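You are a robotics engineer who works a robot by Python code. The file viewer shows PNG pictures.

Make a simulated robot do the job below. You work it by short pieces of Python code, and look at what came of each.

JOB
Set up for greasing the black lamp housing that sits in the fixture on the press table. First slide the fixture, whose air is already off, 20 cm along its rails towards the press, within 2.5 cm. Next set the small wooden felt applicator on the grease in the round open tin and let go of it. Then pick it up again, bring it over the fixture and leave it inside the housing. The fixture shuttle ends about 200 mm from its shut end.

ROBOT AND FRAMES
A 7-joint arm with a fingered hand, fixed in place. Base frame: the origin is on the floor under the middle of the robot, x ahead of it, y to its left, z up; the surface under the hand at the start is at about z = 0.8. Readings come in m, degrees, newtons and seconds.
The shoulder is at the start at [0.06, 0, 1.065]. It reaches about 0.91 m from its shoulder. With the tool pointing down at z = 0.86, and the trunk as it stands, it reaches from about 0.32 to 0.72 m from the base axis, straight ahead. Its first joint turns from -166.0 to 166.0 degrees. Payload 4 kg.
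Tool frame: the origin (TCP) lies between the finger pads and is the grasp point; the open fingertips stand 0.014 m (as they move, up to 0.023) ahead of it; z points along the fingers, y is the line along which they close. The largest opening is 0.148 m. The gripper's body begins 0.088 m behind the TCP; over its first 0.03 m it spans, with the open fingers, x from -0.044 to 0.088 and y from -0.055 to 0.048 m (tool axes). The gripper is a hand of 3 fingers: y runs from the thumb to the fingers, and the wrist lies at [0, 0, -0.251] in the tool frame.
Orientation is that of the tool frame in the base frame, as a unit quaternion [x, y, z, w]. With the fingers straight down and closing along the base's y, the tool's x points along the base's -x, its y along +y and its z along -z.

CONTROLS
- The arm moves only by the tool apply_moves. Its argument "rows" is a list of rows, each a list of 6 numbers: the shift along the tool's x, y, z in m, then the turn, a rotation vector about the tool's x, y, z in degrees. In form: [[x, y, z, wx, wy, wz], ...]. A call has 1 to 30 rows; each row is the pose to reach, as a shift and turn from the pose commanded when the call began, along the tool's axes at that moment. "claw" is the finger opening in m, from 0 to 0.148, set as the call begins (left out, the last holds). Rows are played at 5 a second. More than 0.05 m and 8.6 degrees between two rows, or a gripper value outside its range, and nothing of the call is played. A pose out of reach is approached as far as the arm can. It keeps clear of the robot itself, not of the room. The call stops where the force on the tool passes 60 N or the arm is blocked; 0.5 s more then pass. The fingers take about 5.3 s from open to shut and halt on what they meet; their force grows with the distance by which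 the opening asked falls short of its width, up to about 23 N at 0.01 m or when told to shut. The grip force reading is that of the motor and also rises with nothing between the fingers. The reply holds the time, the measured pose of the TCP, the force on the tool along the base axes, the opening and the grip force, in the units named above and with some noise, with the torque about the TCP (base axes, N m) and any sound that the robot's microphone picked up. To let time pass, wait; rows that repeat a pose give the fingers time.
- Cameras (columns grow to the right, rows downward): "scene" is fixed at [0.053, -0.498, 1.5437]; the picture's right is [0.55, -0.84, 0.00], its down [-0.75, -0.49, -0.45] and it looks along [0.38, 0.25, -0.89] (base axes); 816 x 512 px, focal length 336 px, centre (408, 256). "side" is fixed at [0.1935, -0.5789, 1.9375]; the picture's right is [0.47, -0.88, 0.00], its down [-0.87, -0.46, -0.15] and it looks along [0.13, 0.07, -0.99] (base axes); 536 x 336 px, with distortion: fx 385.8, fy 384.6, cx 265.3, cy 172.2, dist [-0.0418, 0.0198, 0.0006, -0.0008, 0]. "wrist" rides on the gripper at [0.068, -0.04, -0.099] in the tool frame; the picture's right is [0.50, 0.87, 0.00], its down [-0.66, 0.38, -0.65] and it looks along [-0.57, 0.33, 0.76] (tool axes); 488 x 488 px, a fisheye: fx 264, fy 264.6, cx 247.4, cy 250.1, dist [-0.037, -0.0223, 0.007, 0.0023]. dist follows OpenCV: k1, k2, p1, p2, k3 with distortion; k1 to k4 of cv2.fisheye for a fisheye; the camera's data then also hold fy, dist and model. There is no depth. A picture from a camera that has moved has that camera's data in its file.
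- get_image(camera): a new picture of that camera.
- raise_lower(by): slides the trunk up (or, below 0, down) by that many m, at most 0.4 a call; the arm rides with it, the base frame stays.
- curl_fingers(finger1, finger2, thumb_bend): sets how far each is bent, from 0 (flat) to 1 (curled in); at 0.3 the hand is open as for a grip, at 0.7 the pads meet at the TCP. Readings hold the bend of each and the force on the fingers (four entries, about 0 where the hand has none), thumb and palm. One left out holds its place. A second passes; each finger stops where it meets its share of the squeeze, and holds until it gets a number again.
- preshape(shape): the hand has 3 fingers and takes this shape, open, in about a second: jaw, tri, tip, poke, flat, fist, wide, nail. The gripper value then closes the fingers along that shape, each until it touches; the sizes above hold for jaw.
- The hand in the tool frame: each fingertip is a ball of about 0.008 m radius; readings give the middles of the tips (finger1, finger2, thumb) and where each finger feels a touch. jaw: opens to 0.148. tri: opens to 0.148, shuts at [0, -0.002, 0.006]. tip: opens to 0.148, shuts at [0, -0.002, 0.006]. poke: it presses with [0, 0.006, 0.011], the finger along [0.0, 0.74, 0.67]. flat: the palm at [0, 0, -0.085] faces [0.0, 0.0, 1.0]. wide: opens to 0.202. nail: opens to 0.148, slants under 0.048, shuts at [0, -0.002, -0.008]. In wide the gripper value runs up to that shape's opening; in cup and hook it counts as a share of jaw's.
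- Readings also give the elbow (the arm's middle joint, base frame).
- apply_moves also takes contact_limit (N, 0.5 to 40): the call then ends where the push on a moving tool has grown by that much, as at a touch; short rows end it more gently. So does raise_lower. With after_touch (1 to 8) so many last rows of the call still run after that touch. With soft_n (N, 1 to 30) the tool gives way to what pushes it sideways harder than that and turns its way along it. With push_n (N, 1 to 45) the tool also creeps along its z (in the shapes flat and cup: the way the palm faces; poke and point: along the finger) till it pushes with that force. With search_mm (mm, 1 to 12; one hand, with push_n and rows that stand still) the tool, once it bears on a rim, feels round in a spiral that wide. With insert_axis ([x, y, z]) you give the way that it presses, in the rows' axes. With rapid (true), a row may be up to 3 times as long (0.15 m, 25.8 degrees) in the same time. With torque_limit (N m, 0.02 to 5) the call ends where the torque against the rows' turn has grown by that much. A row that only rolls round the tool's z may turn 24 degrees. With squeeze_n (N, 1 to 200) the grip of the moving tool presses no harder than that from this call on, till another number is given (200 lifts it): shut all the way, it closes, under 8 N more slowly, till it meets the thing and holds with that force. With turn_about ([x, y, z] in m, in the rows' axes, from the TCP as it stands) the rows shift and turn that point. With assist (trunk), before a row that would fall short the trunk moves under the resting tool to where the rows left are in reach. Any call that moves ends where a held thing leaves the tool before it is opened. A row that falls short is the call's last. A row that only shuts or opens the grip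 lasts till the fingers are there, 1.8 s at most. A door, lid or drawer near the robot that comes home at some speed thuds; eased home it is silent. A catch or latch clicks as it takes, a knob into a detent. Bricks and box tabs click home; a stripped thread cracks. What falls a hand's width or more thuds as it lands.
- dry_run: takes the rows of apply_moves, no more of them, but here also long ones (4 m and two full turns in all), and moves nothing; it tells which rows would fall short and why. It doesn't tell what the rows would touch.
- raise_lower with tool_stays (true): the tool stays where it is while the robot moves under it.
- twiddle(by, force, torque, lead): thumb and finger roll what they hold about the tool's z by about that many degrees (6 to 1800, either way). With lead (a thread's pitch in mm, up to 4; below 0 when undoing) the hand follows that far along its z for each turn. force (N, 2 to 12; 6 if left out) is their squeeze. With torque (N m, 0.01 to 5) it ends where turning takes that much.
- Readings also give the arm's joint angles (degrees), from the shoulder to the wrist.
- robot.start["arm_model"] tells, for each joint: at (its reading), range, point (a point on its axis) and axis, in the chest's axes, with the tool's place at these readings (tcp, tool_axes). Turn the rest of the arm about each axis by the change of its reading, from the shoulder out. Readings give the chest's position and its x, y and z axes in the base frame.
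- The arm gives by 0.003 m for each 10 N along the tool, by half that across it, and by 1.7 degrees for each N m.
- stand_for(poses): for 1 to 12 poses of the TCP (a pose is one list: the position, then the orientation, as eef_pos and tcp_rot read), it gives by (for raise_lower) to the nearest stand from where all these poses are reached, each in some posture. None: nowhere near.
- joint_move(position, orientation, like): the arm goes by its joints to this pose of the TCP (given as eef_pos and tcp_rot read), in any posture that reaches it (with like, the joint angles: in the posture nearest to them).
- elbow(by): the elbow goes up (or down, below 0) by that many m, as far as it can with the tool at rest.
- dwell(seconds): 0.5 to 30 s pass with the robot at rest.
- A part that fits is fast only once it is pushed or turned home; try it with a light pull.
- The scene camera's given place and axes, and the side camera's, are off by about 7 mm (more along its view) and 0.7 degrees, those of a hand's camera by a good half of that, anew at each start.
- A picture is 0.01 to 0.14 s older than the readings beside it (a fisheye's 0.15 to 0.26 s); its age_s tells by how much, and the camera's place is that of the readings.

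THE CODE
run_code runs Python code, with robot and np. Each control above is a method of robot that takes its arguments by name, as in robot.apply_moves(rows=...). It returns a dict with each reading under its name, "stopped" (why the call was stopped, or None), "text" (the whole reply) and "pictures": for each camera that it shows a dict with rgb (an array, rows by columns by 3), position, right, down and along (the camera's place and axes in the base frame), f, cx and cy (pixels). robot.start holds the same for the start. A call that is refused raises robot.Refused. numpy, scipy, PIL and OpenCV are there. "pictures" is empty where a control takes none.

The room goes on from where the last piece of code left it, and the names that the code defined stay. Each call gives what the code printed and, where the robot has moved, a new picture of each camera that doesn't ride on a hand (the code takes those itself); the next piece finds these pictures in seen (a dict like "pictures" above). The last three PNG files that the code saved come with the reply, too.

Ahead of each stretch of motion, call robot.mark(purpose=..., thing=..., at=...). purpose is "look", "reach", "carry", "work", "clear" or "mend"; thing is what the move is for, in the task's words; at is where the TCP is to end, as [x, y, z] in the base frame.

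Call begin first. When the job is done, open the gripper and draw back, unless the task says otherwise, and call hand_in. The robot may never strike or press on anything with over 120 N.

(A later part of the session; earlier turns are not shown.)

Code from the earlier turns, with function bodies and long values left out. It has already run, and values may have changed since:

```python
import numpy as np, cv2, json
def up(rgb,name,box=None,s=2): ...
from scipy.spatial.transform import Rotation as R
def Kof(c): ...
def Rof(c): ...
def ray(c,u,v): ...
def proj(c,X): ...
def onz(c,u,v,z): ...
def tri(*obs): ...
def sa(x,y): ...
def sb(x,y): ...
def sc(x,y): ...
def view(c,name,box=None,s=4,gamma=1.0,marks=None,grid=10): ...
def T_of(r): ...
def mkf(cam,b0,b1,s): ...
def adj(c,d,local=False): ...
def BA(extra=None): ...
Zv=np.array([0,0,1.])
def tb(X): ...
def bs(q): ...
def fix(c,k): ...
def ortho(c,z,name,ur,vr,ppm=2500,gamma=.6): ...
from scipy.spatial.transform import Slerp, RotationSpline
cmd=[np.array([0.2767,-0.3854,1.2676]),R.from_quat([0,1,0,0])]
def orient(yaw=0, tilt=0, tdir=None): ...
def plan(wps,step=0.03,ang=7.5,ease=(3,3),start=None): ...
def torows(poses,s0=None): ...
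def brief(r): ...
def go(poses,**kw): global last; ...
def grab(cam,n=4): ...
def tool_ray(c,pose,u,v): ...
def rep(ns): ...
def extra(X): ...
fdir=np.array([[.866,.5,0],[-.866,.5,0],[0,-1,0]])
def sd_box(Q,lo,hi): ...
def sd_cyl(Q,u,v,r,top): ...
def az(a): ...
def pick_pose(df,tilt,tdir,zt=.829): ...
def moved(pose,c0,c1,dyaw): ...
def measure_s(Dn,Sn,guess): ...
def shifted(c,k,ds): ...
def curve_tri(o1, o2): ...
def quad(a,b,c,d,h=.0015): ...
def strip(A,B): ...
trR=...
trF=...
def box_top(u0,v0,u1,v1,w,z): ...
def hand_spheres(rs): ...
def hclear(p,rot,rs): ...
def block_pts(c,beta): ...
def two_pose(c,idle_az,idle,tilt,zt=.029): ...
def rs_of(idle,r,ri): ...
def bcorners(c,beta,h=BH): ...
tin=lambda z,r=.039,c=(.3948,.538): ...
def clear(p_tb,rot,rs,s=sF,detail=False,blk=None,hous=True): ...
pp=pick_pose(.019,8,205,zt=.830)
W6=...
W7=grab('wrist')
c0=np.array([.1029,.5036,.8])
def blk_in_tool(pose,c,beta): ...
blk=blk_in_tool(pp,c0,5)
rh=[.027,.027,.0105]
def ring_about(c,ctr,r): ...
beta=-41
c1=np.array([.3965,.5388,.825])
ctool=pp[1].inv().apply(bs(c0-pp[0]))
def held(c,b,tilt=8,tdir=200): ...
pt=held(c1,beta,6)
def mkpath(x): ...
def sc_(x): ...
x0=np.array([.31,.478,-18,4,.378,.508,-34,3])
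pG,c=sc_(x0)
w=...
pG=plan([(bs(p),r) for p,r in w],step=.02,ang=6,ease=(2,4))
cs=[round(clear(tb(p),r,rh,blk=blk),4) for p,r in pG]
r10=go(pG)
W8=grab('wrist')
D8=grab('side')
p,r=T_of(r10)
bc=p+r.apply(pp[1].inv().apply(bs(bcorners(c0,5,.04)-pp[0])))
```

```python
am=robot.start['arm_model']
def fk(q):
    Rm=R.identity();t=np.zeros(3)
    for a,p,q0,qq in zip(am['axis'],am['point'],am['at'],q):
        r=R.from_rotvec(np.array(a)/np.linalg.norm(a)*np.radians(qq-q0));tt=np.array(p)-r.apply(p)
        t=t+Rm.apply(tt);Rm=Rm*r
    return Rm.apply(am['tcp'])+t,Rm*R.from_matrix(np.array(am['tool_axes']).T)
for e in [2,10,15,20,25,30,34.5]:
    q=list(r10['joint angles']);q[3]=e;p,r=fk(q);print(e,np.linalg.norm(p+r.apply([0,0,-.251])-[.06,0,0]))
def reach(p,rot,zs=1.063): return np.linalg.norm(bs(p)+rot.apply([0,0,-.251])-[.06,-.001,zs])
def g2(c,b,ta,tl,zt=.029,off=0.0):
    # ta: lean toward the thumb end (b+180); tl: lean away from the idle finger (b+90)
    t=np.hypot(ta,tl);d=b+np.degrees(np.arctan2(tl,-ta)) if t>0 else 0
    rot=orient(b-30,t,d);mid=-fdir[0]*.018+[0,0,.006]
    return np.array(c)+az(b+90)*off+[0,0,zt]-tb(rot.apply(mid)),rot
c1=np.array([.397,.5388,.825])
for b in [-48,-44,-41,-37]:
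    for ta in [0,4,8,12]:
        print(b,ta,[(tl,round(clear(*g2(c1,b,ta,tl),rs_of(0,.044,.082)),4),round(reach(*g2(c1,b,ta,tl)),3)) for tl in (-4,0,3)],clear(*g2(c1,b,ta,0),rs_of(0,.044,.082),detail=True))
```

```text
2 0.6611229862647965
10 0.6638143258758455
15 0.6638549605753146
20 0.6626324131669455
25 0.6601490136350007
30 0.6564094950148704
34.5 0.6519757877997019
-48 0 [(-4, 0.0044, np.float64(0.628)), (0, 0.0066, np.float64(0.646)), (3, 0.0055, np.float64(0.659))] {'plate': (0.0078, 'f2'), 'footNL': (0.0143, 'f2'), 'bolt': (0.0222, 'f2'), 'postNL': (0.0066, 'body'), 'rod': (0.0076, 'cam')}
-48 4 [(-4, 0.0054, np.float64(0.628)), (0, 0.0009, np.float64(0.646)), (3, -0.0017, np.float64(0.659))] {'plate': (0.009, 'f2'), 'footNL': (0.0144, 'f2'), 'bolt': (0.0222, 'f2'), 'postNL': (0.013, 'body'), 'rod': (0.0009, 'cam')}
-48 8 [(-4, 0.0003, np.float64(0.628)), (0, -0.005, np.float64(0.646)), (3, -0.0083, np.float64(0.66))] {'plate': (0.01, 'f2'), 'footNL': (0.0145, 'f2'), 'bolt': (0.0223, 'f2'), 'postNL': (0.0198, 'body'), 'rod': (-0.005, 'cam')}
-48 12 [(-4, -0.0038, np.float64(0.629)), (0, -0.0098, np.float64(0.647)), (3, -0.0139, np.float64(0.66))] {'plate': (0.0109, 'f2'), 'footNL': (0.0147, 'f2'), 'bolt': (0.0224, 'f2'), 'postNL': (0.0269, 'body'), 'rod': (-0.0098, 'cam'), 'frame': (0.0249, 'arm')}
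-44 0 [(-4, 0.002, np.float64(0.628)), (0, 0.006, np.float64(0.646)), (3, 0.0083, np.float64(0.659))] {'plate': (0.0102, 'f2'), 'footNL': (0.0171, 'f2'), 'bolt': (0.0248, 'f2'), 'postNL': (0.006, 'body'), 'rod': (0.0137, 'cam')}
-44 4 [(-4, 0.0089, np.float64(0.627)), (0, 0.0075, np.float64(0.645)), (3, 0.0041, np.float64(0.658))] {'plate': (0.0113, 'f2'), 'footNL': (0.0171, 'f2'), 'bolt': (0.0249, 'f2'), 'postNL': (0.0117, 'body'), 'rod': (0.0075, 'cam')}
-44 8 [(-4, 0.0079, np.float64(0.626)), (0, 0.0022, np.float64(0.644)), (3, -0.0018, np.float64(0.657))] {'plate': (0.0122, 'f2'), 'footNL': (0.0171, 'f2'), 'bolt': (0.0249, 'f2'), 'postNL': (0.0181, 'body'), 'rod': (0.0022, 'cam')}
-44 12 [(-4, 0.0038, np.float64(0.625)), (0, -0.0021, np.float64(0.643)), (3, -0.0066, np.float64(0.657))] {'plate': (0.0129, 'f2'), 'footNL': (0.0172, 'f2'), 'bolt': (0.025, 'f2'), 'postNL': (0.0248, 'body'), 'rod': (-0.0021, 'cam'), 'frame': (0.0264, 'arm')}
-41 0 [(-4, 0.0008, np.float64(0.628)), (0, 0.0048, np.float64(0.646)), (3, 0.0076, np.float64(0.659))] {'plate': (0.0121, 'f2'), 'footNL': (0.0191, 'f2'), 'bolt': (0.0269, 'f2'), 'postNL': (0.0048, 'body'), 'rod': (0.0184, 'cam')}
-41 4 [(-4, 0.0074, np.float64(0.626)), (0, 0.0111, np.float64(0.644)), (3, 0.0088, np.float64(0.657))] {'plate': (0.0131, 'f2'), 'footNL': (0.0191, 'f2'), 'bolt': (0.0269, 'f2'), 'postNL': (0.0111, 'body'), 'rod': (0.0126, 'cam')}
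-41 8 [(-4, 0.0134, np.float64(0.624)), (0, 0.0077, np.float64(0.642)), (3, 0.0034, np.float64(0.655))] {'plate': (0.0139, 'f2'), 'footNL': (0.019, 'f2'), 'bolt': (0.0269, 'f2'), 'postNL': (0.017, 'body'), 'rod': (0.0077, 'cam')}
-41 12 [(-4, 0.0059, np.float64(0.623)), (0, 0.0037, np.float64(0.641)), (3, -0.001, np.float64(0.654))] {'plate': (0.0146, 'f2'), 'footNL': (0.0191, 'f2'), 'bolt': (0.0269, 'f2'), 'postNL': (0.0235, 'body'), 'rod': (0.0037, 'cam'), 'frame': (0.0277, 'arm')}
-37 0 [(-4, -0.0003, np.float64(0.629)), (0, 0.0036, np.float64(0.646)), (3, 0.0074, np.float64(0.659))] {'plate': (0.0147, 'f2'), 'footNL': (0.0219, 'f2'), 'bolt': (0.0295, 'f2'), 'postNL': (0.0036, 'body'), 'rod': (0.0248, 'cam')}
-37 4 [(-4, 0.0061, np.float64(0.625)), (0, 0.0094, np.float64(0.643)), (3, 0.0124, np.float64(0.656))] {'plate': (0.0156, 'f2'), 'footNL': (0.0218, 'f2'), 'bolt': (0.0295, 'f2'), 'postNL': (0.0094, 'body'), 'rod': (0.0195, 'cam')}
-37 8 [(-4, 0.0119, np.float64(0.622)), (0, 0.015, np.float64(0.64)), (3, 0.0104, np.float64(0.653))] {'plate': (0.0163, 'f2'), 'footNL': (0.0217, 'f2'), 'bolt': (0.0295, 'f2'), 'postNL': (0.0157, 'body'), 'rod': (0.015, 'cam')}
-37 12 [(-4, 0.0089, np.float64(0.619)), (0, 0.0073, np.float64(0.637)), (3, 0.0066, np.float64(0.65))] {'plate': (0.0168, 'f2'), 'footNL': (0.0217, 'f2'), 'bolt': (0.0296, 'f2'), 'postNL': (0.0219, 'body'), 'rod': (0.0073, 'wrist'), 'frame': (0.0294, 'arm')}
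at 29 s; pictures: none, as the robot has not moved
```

```python
def blk_surface(h=.003):
    C=bcorners([0,0,0],0,.04)
    return np.vstack([quad(C[i],C[j],C[k],C[l],h) for i,j,k,l in [(0,1,2,3),(0,1,5,4),(1,2,6,5),(2,3,7,6),(3,0,4,7)]])
BS=blk_surface()
trR_=np.array(trR);trF_=np.array(trF)
def wall_sd(Q):
    # signed horizontal distance inside the trailing/near wall
    t=np.clip((Q[:,2]-.909)/(.997-.909),0,1)[:,None,None]
    poly=trF_[None,:,:2]*(1-t)+trR_[None,:,:2]*t
    a=poly[:,:-1];e=poly[:,1:]-a;n=np.stack([e[...,1],-e[...,0]],-1);n/=np.linalg.norm(n,axis=-1,keepdims=True)
    return ((Q[:,None,:2]-a)*n).sum(-1).min(1)
def ledge_u(v): return .2498+(v-.657)*(.2326-.2498)/(.869-.657)
def in_h(c,b,pa,pl,ta=8,tl=-1,zt=.028):
    # block bottom centre c, azimuth b; leaned by pa toward the near end and pl toward +U
    g=g2([0,0,0],0,ta,tl,zt)
    Rb=R.from_rotvec([0,0,-np.radians(b)])*R.from_rotvec(np.cross(Zv,bs([pl,-pa,0]))*np.pi/180)
    return np.array(c)+tb(Rb.apply(bs(g[0]))),Rb*g[1],np.array(c)+tb(Rb.apply(bs(BS)))
def eval_h(c,b,pa,pl,**k):
    p,r,Q=in_h(c,b,pa,pl,**k);h=hclear(p,r,rs_of(0,.042,.082))
    lo=Q[Q[:,2]<.957]
    boss=Q[np.hypot(Q[:,0]-.231,Q[:,1]-.7155)<.012]
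    return dict(reach0=round(reach(p,r),3),reach9=round(reach(p,r,1.15),3),wall=round(wall_sd(Q).min(),4),ledge=round((ledge_u(lo[:,1])-lo[:,0]).min(),4) if len(lo) else .05,boss=round(boss[:,2].min()-.919,4) if len(boss) else 1,floor=round(Q[:,2].min()-.909,4),hand={k:v for k,v in h.items() if v[0]<.012})
for V in [.73,.74,.75]:
    for pa,pl in [(10,0),(12,0),(14,0),(10,-4),(12,-4),(9,-8)]:
        c=[.2245,V,.93];e=eval_h(c,0,pa,pl);c[2]-=min(e['boss'],e['floor'])
        print(np.round(c,4),pa,pl,{k:(float(v) if k!='hand' else v) for k,v in eval_h(c,0,pa,pl).items()})
```

```text
[0.2245 0.73   0.9233] 10 0 {'reach0': 0.663, 'reach9': 0.652, 'wall': -0.0033, 'ledge': -0.0001, 'boss': -0.0, 'floor': 0.01, 'hand': {'trail': (-0.0066, 'th'), 'flange': (-0.0044, 'th'), 'ledge': (0.0077, 'th'), 'sup': (0.0069, 'f1')}}
[0.2245 0.73   0.9242] 12 0 {'reach0': 0.654, 'reach9': 0.643, 'wall': -0.0032, 'ledge': -0.0001, 'boss': 0.0, 'floor': 0.01, 'hand': {'trail': (-0.0085, 'th'), 'flange': (-0.0065, 'th'), 'ledge': (0.0075, 'th'), 'sup': (0.0069, 'f1')}}
[0.2245 0.73   0.925 ] 14 0 {'reach0': 0.645, 'reach9': 0.634, 'wall': -0.0031, 'ledge': -0.0001, 'boss': -0.0, 'floor': 0.01, 'hand': {'trail': (-0.0104, 'th'), 'flange': (-0.008, 'th'), 'ledge': (0.0072, 'th'), 'sup': (0.0068, 'f1')}}
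[0.2245 0.73   0.9233] 10 -4 {'reach0': 0.656, 'reach9': 0.645, 'wall': -0.0033, 'ledge': 0.0001, 'boss': -0.0, 'floor': 0.0087, 'hand': {'trail': (-0.0092, 'th'), 'flange': (-0.0074, 'th'), 'ledge': (0.0103, 'th'), 'sup': (0.0079, 'f1')}}
[0.2245 0.73   0.9242] 12 -4 {'reach0': 0.647, 'reach9': 0.636, 'wall': -0.0032, 'ledge': 0.0001, 'boss': 0.0, 'floor': 0.0088, 'hand': {'trail': (-0.0105, 'th'), 'flange': (-0.0095, 'th'), 'ledge': (0.0103, 'th'), 'sup': (0.0077, 'f1')}}
[0.2245 0.73   0.9229] 9 -8 {'reach0': 0.654, 'reach9': 0.643, 'wall': -0.0034, 'ledge': 0.0003, 'boss': 0.0, 'floor': 0.0076, 'hand': {'trail': (-0.011, 'th'), 'flange': (-0.0085, 'th'), 'sup': (0.0086, 'f1')}}
[0.2245 0.74   0.9233] 10 0 {'reach0': 0.672, 'reach9': 0.661, 'wall': 0.0004, 'ledge': -0.0009, 'boss': -0.0, 'floor': 0.01, 'hand': {'trail': (0.0007, 'th'), 'flange': (0.0032, 'th'), 'ledge': (0.0069, 'th'), 'sup': (0.0085, 'f1')}}
[0.2245 0.74   0.9242] 12 0 {'reach0': 0.663, 'reach9': 0.652, 'wall': 0.0007, 'ledge': -0.0009, 'boss': 0.0, 'floor': 0.01, 'hand': {'trail': (-0.0012, 'th'), 'flange': (0.0013, 'th'), 'ledge': (0.0067, 'th'), 'sup': (0.0084, 'f1')}}
[0.2245 0.74   0.925 ] 14 0 {'reach0': 0.654, 'reach9': 0.643, 'wall': 0.001, 'ledge': -0.0009, 'boss': -0.0, 'floor': 0.01, 'hand': {'trail': (-0.0032, 'th'), 'flange': (-0.0003, 'th'), 'ledge': (0.0064, 'th'), 'sup': (0.0084, 'f1')}}
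[0.2245 0.74   0.9235] 10 -4 {'reach0': 0.665, 'reach9': 0.654, 'wall': 0.0001, 'ledge': -0.0007, 'boss': -0.0, 'floor': 0.0089, 'hand': {'trail': (-0.0019, 'th'), 'flange': (-0.0003, 'th'), 'ledge': (0.0096, 'th'), 'sup': (0.0096, 'f1')}}
[0.2245 0.74   0.9244] 12 -4 {'reach0': 0.656, 'reach9': 0.645, 'wall': 0.0004, 'ledge': -0.0007, 'boss': 0.0, 'floor': 0.009, 'hand': {'trail': (-0.0038, 'th'), 'flange': (-0.0019, 'th'), 'ledge': (0.0095, 'th'), 'sup': (0.0094, 'f1')}}
[0.2245 0.74   0.9233] 9 -8 {'reach0': 0.663, 'reach9': 0.652, 'wall': -0.0002, 'ledge': -0.0005, 'boss': -0.0, 'floor': 0.008, 'hand': {'trail': (-0.0038, 'th'), 'flange': (-0.0032, 'th'), 'ledge': (0.0117, 'f2'), 'sup': (0.0103, 'f1')}}
[0.2245 0.75   0.9233] 10 0 {'reach0': 0.682, 'reach9': 0.67, 'wall': -0.001, 'ledge': -0.0017, 'boss': -0.0, 'floor': 0.01, 'hand': {'trail': (0.008, 'th'), 'flange': (0.0102, 'th'), 'ledge': (0.0061, 'th'), 'sup': (0.0101, 'f1')}}
[0.2245 0.75   0.9242] 12 0 {'reach0': 0.673, 'reach9': 0.661, 'wall': -0.0007, 'ledge': -0.0017, 'boss': 0.0, 'floor': 0.01, 'hand': {'trail': (0.0061, 'th'), 'flange': (0.0086, 'th'), 'ledge': (0.006, 'th'), 'sup': (0.01, 'f1')}}
[0.2245 0.75   0.925 ] 14 0 {'reach0': 0.664, 'reach9': 0.652, 'wall': -0.0004, 'ledge': -0.0017, 'boss': -0.0, 'floor': 0.01, 'hand': {'trail': (0.0042, 'th'), 'flange': (0.0069, 'th'), 'ledge': (0.0056, 'th'), 'sup': (0.0099, 'f1')}}
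[0.2245 0.75   0.9233] 10 -4 {'reach0': 0.675, 'reach9': 0.663, 'wall': -0.0013, 'ledge': -0.0015, 'boss': -0.0, 'floor': 0.0087, 'hand': {'trail': (0.0049, 'th'), 'flange': (0.0063, 'th'), 'ledge': (0.0087, 'th'), 'sup': (0.0112, 'f1')}}
[0.2245 0.75   0.9242] 12 -4 {'reach0': 0.666, 'reach9': 0.655, 'wall': -0.001, 'ledge': -0.0015, 'boss': 0.0, 'floor': 0.0088, 'hand': {'trail': (0.0032, 'th'), 'flange': (0.0048, 'th'), 'ledge': (0.0086, 'th'), 'sup': (0.011, 'f1')}}
[0.2245 0.75   0.9229] 9 -8 {'reach0': 0.673, 'reach9': 0.662, 'wall': -0.0016, 'ledge': -0.0013, 'boss': 0.0, 'floor': 0.0076, 'hand': {'trail': (0.0024, 'th'), 'flange': (0.0033, 'th'), 'ledge': (0.0108, 'f2'), 'sup': (0.0118, 'f1')}}
at 29 s; pictures: none, as the robot has not moved
```

```python
beta=-38.5
rows_=[held([.3965,.5388,z],b,t) for z,b,t in [(.834,-40,6.3),(.831,-39,6.6),(.8285,beta,6.8),(.8265,beta,6.8),(.825,beta,6.8),(.8235,beta,6.8),(.822,beta,6.8),(.8205,beta,6.8),(.819,beta,6.8)]]
print([round(clear(*x,rh,blk=blk),4) for x in rows_])
robot.mark(purpose='carry',thing='felt applicator',at=bs(rows_[4][0]).tolist())
r11=go([(bs(p),r) for p,r in rows_],contact_limit=2.0)
p,r=T_of(r11);print('block bottom centre',tb(p+r.apply(ctool)))
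W9=grab('wrist')
view(W9,'a.png',(150,100,400,340),4,0.7)
```

```text
[0.0137, 0.0139, 0.0129, 0.0129, 0.0129, 0.0128, 0.0121, 0.0115, 0.011]
t 30.7 stopped stopped in row 6: the force on the tool changed by as much as was asked; the commanded pose now lies on the row's line, as far along as the tool got | pos tb [0.4095 0.5219 0.8621] cmd tb [0.4095 0.5219 0.8621] rot err [0. 0. 0.] F tb [0.1 0.2 1.2]
t: 30.7
eef_pos: [0.0795, -0.6586, 0.8621]
tcp_rot: [0.744, 0.666, 0.021, 0.055]
wrist_force: [0.1, -0.2, 1.2]
ft_torque: [0.0, -0.02, 0.02]
grip_width: 0.023
grasp_force: 8.3
shape: jaw
bend: [0.6, 0.6, 0.68]
finger forces: [9.1, 8.5, 0.0, 0.0, 3.2, 0.0]
fingertips: [[0.0229, 0.013, 0.0052], [-0.0228, 0.013, 0.0044], [-0.0008, -0.0103, 0.0049]]
touch: [[0.0167, 0.0131, 0.0057], [-0.0178, 0.0127, 0.0043], [0.0, -0.0041, 0.0058]]
joint angles: [88.8, 67.4, -5.3, 37.7, 11.4, 72.3, -87.7]
elbow: [0.0629, -0.3236, 1.1601]
joints allow a turn about the tool's z of: [270.0, -90.0]
trunk travel left (down, up): [-0.5, 0.09]
chest position: [-0.0003, -0.0009, 1.0631]
chest axes: [[1.0, 0.0, 0.0001], [0.0, 1.0, 0.0001], [-0.0001, -0.0001, 1.0]]
stopped in row 6: the force on the tool changed by as much as was asked; the commanded pose now lies on the row's line, as far along as the tool got
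block bottom centre [0.3964 0.5383 0.8276]
at 31 s; pictures: scene, side, a.png
```

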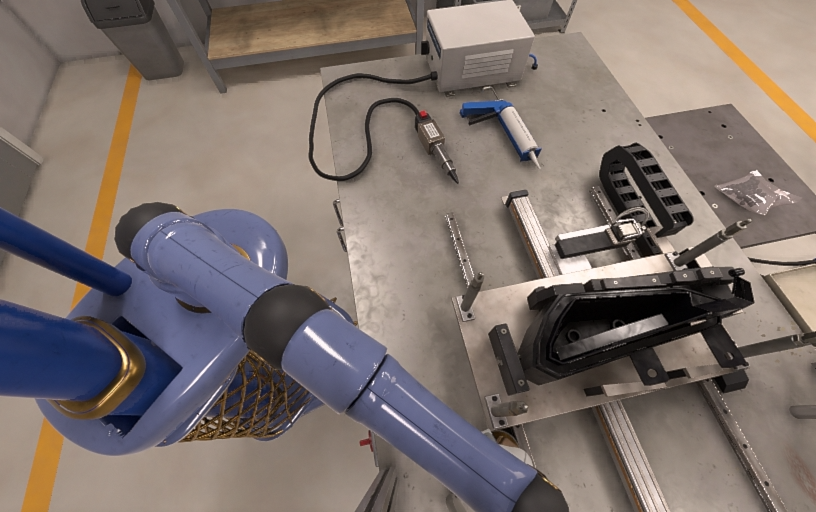

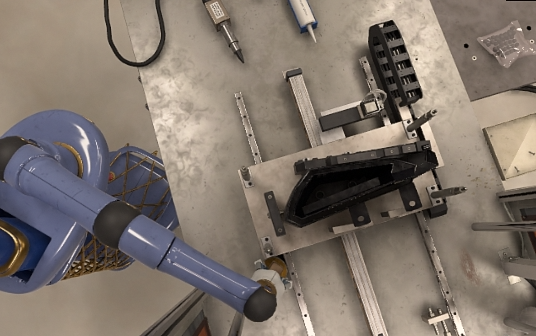

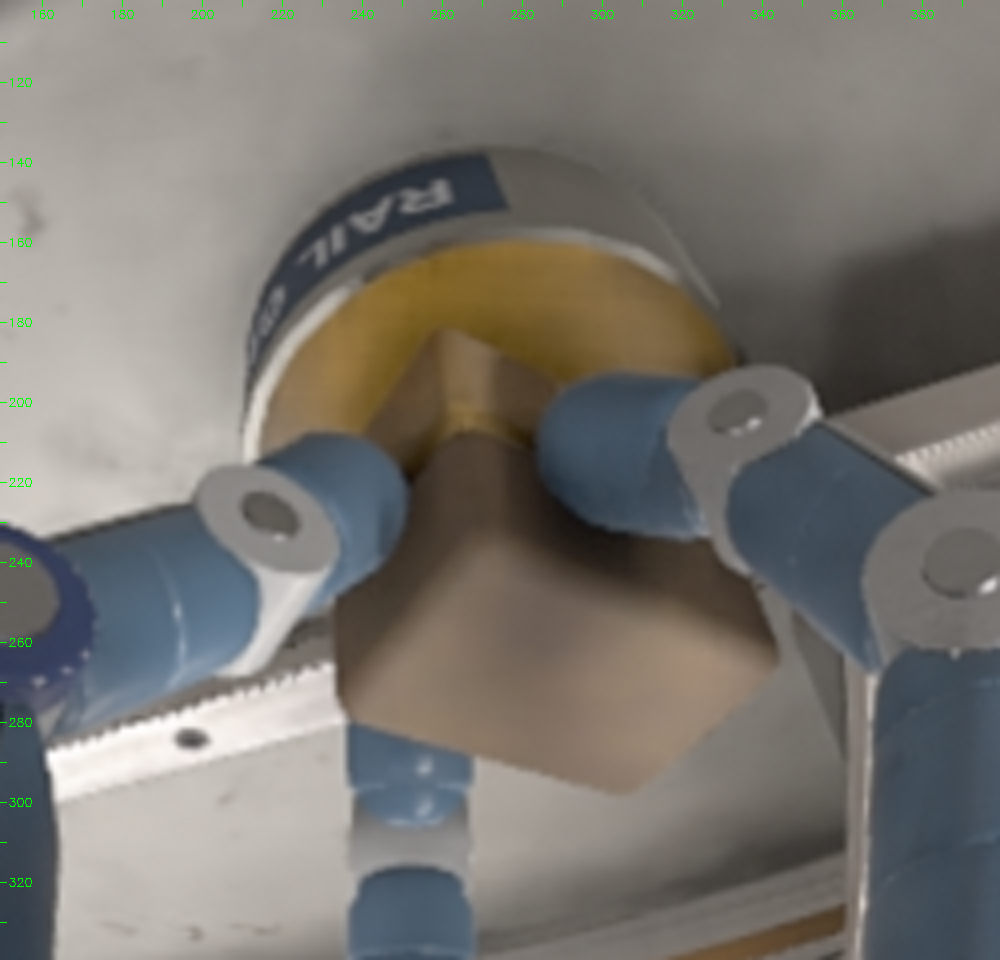

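```python
x=held([.3965,.5388,.8273],beta,6.8);cmd[0],cmd[1]=bs(x[0]),x[1]
robot.mark(purpose='clear',thing='felt applicator',at=cmd[0].tolist())
r12=go([(cmd[0],cmd[1])],claw=0.056)
W10=grab('wrist',6)
view(W10,'a.png',(150,100,400,340),4,0.7,marks=proj(fix(W10,'W'),bs(np.vstack([bcorners([.3965,.5388,.8265],beta,.04),tin(.828,c=(.3965,.5385))]))))
```

```text
t 32.4 stopped None | pos tb [0.4096 0.522  0.8617] cmd tb [0.4096 0.5224 0.8617] rot err [-0.07  0.26  0.16] F tb [-0.4  0.1  0.3]
t: 32.4
eef_pos: [0.0795, -0.6587, 0.8617]
tcp_rot: [0.744, 0.666, 0.02, 0.054]
wrist_force: [0.4, 0.2, 0.3]
mean force: [0.03, -0.23, 0.48]
ft_torque: [0.0, -0.01, 0.01]
grip_width: 0.0579
grasp_force: 0.1
shape: jaw
bend: [0.55, 0.55, 0.54]
finger forces: [0.0, 0.0, 0.0, 0.0, 0.1, 0.0]
fingertips: [[0.0319, 0.0178, 0.0064], [-0.0318, 0.0184, 0.0061], [-0.0007, -0.0352, 0.0059]]
joint angles: [88.8, 67.4, -5.3, 37.8, 11.4, 72.3, -87.7]
elbow: [0.0629, -0.3236, 1.1601]
joints allow a turn about the tool's z of: [270.0, -90.0]
trunk travel left (down, up): [-0.5, 0.09]
chest position: [-0.0003, -0.0009, 1.0631]
chest axes: [[1.0, 0.0, 0.0], [0.0, 1.0, 0.0001], [0.0, -0.0001, 1.0]]
at 32 s; pictures: scene, side, a.png
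```

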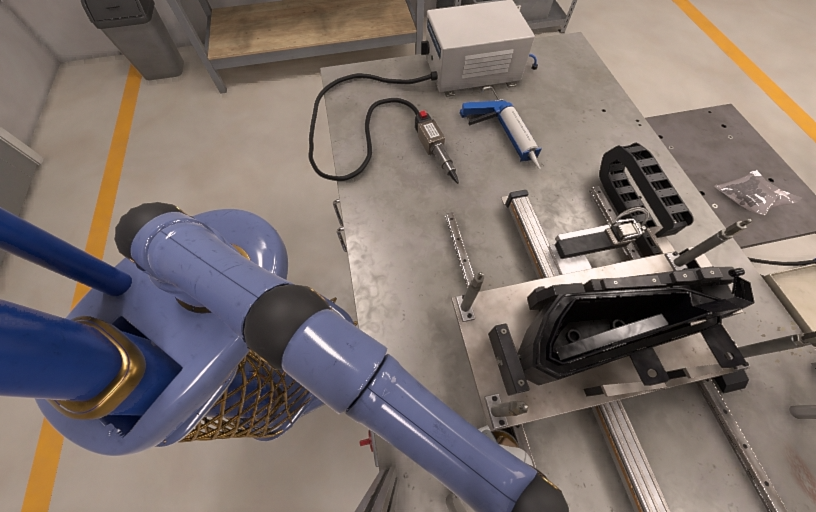

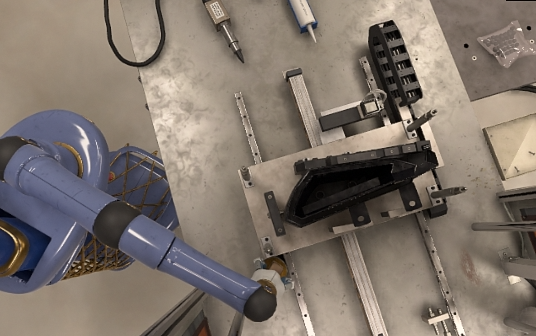

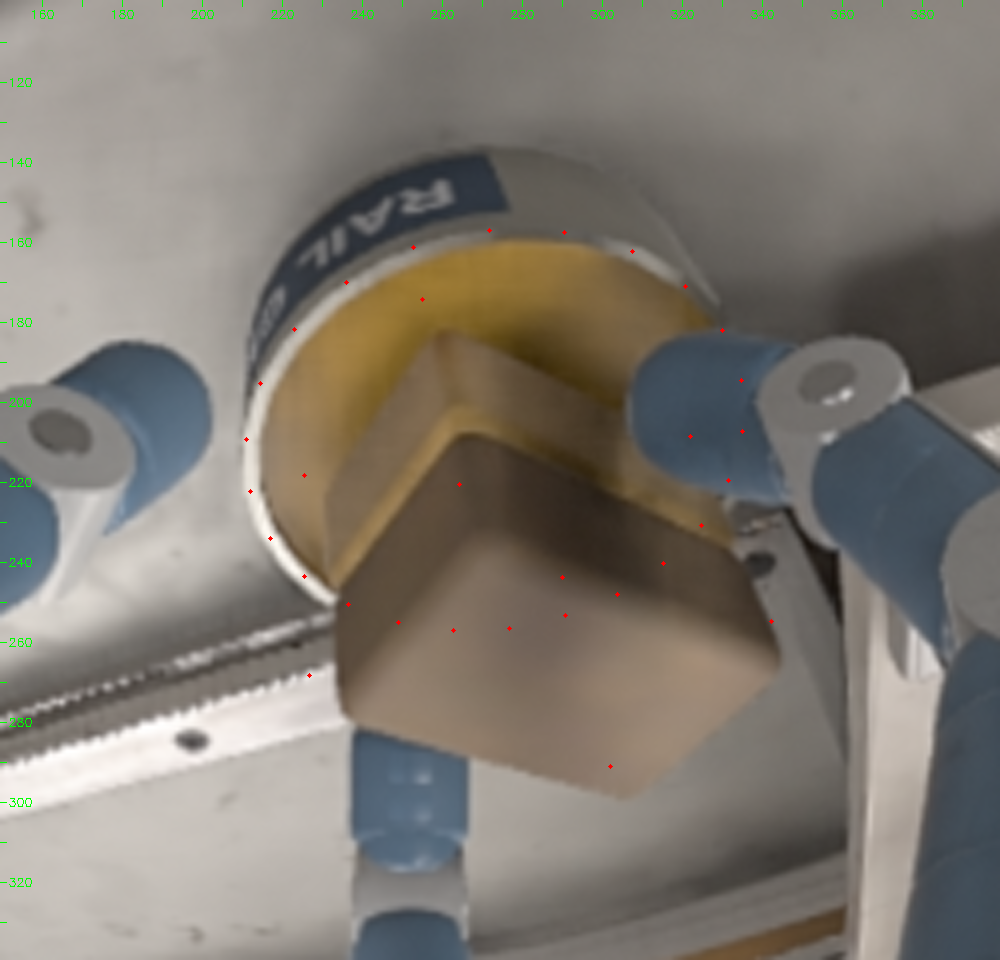

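```python
cb=np.array([.3965,.5385,.8273])
G2=g2(cb,beta,8,-1,zt=.029);print(G2[0])
def interp_pose(a,b,t,dz): return a[0]*(1-t)+b[0]*t+[0,0,dz],Slerp([0,1],R.concatenate([a[1],b[1]]))(t)
A_=(tb(cmd[0]),cmd[1])
def blk_clear(p,r,rs,c=cb,b=beta):
    S,N=hand_spheres(rs);Q=p+tb(r.apply(S[:,:3]))-c;Ql=np.c_[Q@az(b),Q@az(b+90),Q[:,2]]
    d=sd_box(Ql,[-.025,-.0175,0],[.025,.0175,.042])-S[:,3];return round(float(d.min()),4),str(N[d.argmin()])
arc=[interp_pose(A_,G2,t,dz) for t,dz in [(0,.006),(.01,.016),(.07,.026),(.2,.032),(.4,.035),(.6,.035),(.79,.032),(.92,.027),(.985,.019),(1,.010),(1,.004),(1,0)]]
for i,(p,r) in enumerate(arc):
    rr=min(.046,.036+.014*.2*(i+1));print(p,rr,blk_clear(p,r,[rr]*3),clear(p,r,[rr]*3,detail=True))
print(clear(*G2,[.082,.046,.046],detail=True))
print(robot.dry_run(rows=torows([(bs(p),r) for p,r in arc]))['text'])
```

```text
[0.3828 0.5266 0.8619]
[0.4096 0.5224 0.8677] 0.0388 (0.0077, 'f1') {'plate': (0.0092, 'f1'), 'footNL': (0.0125, 'f1'), 'bolt': (0.0248, 'f1'), 'postNL': (0.0241, 'f1'), 'rod': (0.0112, 'th')}
[0.4093 0.5224 0.8777] 0.0416 (0.0107, 'f1') {'plate': (0.0101, 'f1'), 'footNL': (0.013, 'f1'), 'bolt': (0.0253, 'f1'), 'postNL': (0.0238, 'f1'), 'rod': (0.0105, 'th')}
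[0.4077 0.5227 0.8878] 0.044399999999999995 (0.0174, 'f2') {'plate': (0.0139, 'f1'), 'footNL': (0.0134, 'f1'), 'bolt': (0.0257, 'f1'), 'postNL': (0.0243, 'f1'), 'rod': (0.0112, 'th')}
[0.4042 0.5232 0.8938] 0.046 (0.0203, 'f2') {'plate': (0.0183, 'f1'), 'footNL': (0.016, 'f1'), 'bolt': (0.0265, 'f1'), 'postNL': (0.0267, 'f1'), 'rod': (0.0142, 'th')}
[0.3989 0.5241 0.8968] 0.046 (0.0202, 'f2') {'plate': (0.0219, 'f1'), 'footNL': (0.0194, 'f1'), 'bolt': (0.029, 'f1'), 'postNL': (0.0284, 'body'), 'rod': (0.0167, 'wrist')}
[0.3935 0.5249 0.8969] 0.046 (0.019, 'f2') {'plate': (0.0235, 'f1'), 'footNL': (0.0219, 'f1'), 'postNL': (0.0243, 'body'), 'rod': (0.019, 'wrist')}
[0.3885 0.5257 0.8939] 0.046 (0.0169, 'th') {'plate': (0.0232, 'f1'), 'footNL': (0.0233, 'f1'), 'postNL': (0.0195, 'body'), 'rod': (0.0187, 'cam')}
[0.385  0.5263 0.8889] 0.046 (0.011, 'th') {'plate': (0.0215, 'f1'), 'footNL': (0.0237, 'f1'), 'postNL': (0.017, 'body'), 'rod': (0.0159, 'cam')}
[0.3832 0.5265 0.8809] 0.046 (0.0069, 'th') {'plate': (0.0188, 'f1'), 'footNL': (0.0218, 'f2'), 'bolt': (0.0294, 'f2'), 'postNL': (0.0153, 'body'), 'rod': (0.0146, 'cam')}
[0.3828 0.5266 0.8719] 0.046 (0.0065, 'th') {'plate': (0.0156, 'f2'), 'footNL': (0.0207, 'f2'), 'bolt': (0.0288, 'f2'), 'postNL': (0.0149, 'body'), 'rod': (0.0143, 'cam')}
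[0.3828 0.5266 0.8659] 0.046 (0.0064, 'f2') {'plate': (0.0148, 'f2'), 'footNL': (0.0207, 'f2'), 'bolt': (0.0288, 'f2'), 'postNL': (0.0149, 'body'), 'rod': (0.0143, 'cam')}
[0.3828 0.5266 0.8619] 0.046 (0.0064, 'f2') {'plate': (0.0146, 'f2'), 'footNL': (0.0207, 'f2'), 'bolt': (0.0288, 'f2'), 'postNL': (0.0149, 'body'), 'rod': (0.0143, 'cam')}
{'plate': (0.0146, 'f2'), 'footNL': (0.0207, 'f2'), 'bolt': (0.0288, 'f2'), 'postNL': (0.0149, 'body'), 'rod': (0.0143, 'cam')}
every row is in reach
fingertips at the last pose, as now bent (base frame): [[0.106, -0.607, 0.855], [0.132, -0.665, 0.861], [0.07, -0.658, 0.852]]
at 32 s; pictures: scene, side
```

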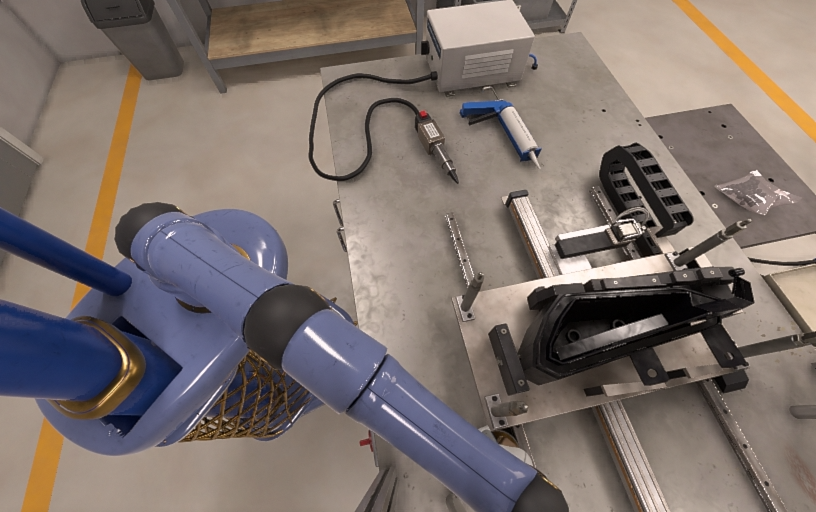

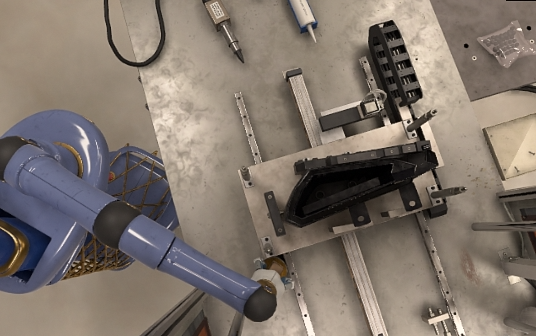

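```python
arcb=[(bs(p),r) for p,r in arc]
robot.mark(purpose='clear',thing='felt applicator',at=arcb[6][0].tolist())
r13=go(arcb[:7],claw=0.076)
print(clear(*arc[6],[.082,.046,.046],detail=True))
robot.mark(purpose='reach',thing='felt applicator',at=bs(G2[0]).tolist())
r14=robot.curl_fingers(finger1=0.3);print(r14['text'])
W11=grab('wrist',6)
view(W11,'a.png',None,2.5,0.7,marks=proj(fix(W11,'W'),bs(np.vstack([bcorners(cb,beta,.04),tin(.828,c=(.3965,.5385))]))),grid=20)
```

```text
t 34.3 stopped None | pos tb [0.3879 0.5259 0.8952] cmd tb [0.3885 0.5257 0.8939] rot err [-0.05  0.21 -0.  ] F tb [-0.5 -0.2 -0.8]
t: 34.3
eef_pos: [0.0976, -0.6462, 0.8952]
tcp_rot: [0.592, 0.803, 0.022, 0.063]
wrist_force: [0.2, 0.5, -0.8]
ft_torque: [0.01, 0.04, -0.02]
grip_width: 0.0758
grasp_force: 0.0
shape: jaw
bend: [0.5, 0.5, 0.49]
finger forces: [0.1, 0.0, 0.0, 0.0, 0.0, 0.0]
fingertips: [[0.0393, 0.0236, 0.0065], [-0.0408, 0.0231, 0.0057], [-0.0001, -0.0451, 0.0062]]
joint angles: [89.2, 62.2, -1.0, 42.3, 8.6, 73.4, -109.1]
elbow: [0.0636, -0.3143, 1.1906]
joints allow a turn about the tool's z of: [290.0, -70.0]
trunk travel left (down, up): [-0.5, 0.09]
chest position: [-0.0001, -0.001, 1.0631]
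chest axes: [[1.0, 0.0, -0.0001], [0.0, 1.0, 0.0002], [0.0001, -0.0002, 1.0]]
{'postNL': (0.0195, 'body'), 'rod': (0.0187, 'cam')}
t: 35.3
eef_pos: [0.0975, -0.6462, 0.8953]
tcp_rot: [0.593, 0.802, 0.022, 0.062]
wrist_force: [-0.5, -0.2, 0.5]
mean force: [0.05, -0.11, -0.03]
ft_torque: [0.01, 0.03, 0.0]
grip_width: 0.0749
grasp_force: 0.1
shape: fingers
bend: [0.43, 0.5, 0.49]
finger forces: [0.0, 0.0, 0.0, 0.0, 0.0, 0.0]
fingertips: [[0.0502, 0.0291, 0.0055], [-0.0408, 0.0231, 0.0057], [-0.0001, -0.0451, 0.0062]]
joint angles: [89.2, 62.2, -1.0, 42.3, 8.6, 73.4, -109.0]
elbow: [0.0636, -0.3143, 1.1906]
trunk travel left (down, up): [-0.5, 0.09]
chest position: [-0.0002, -0.0009, 1.0631]
chest axes: [[1.0, 0.0, 0.0], [0.0, 1.0, 0.0001], [0.0, -0.0001, 1.0]]
at 35 s; pictures: scene, side, a.png
```

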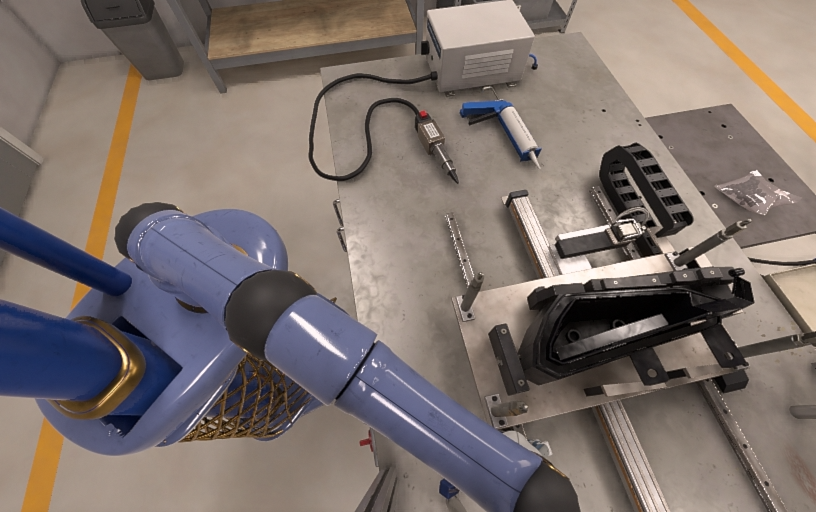

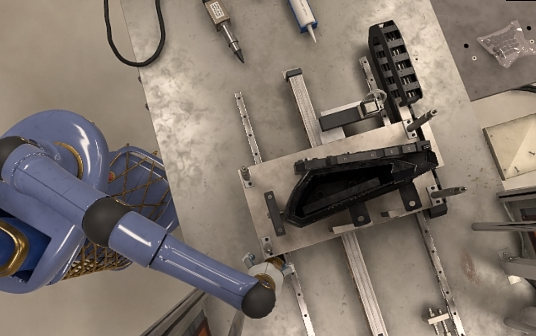

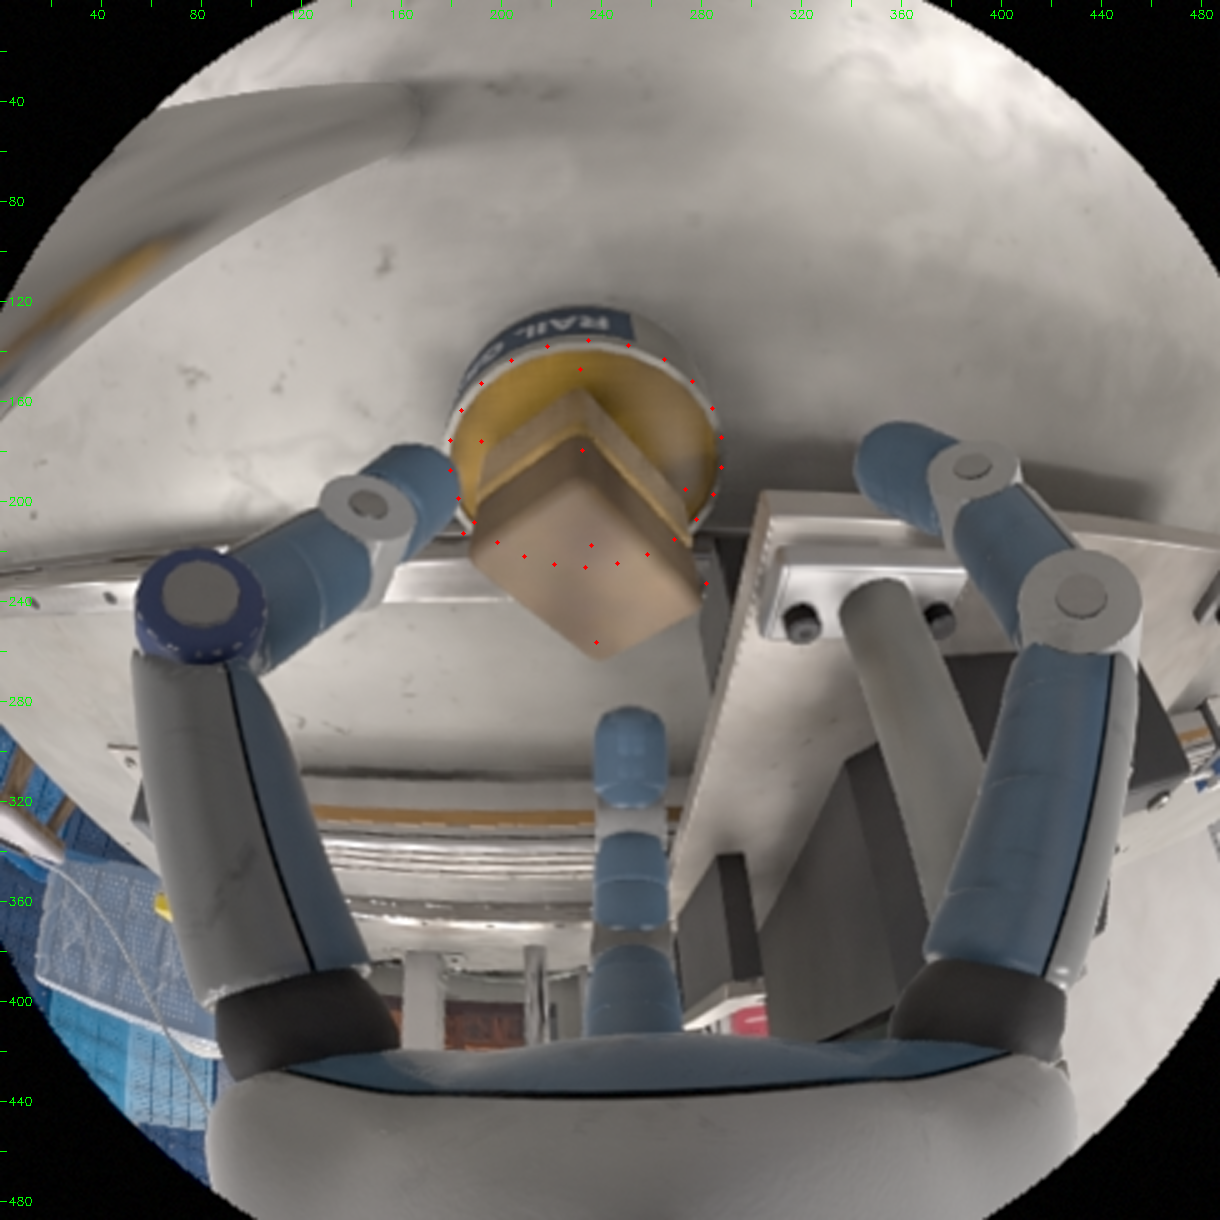

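```python
view(W11,'a.png',(160,110,400,290),5,0.7)
view(W6,'b.png',(200,150,400,380),5,0.7)
print(W6['position'],W7['position'],W9['position'],W10['position'],W11['position'])
```

```text
[ 0.2942 -0.3251  0.9235] [ 0.2941 -0.3251  0.9237] [ 0.0392 -0.582   0.9528] [ 0.0393 -0.5821  0.9524] [ 0.0273 -0.5899  0.9835]
at 35 s; pictures: a.png, b.png
```

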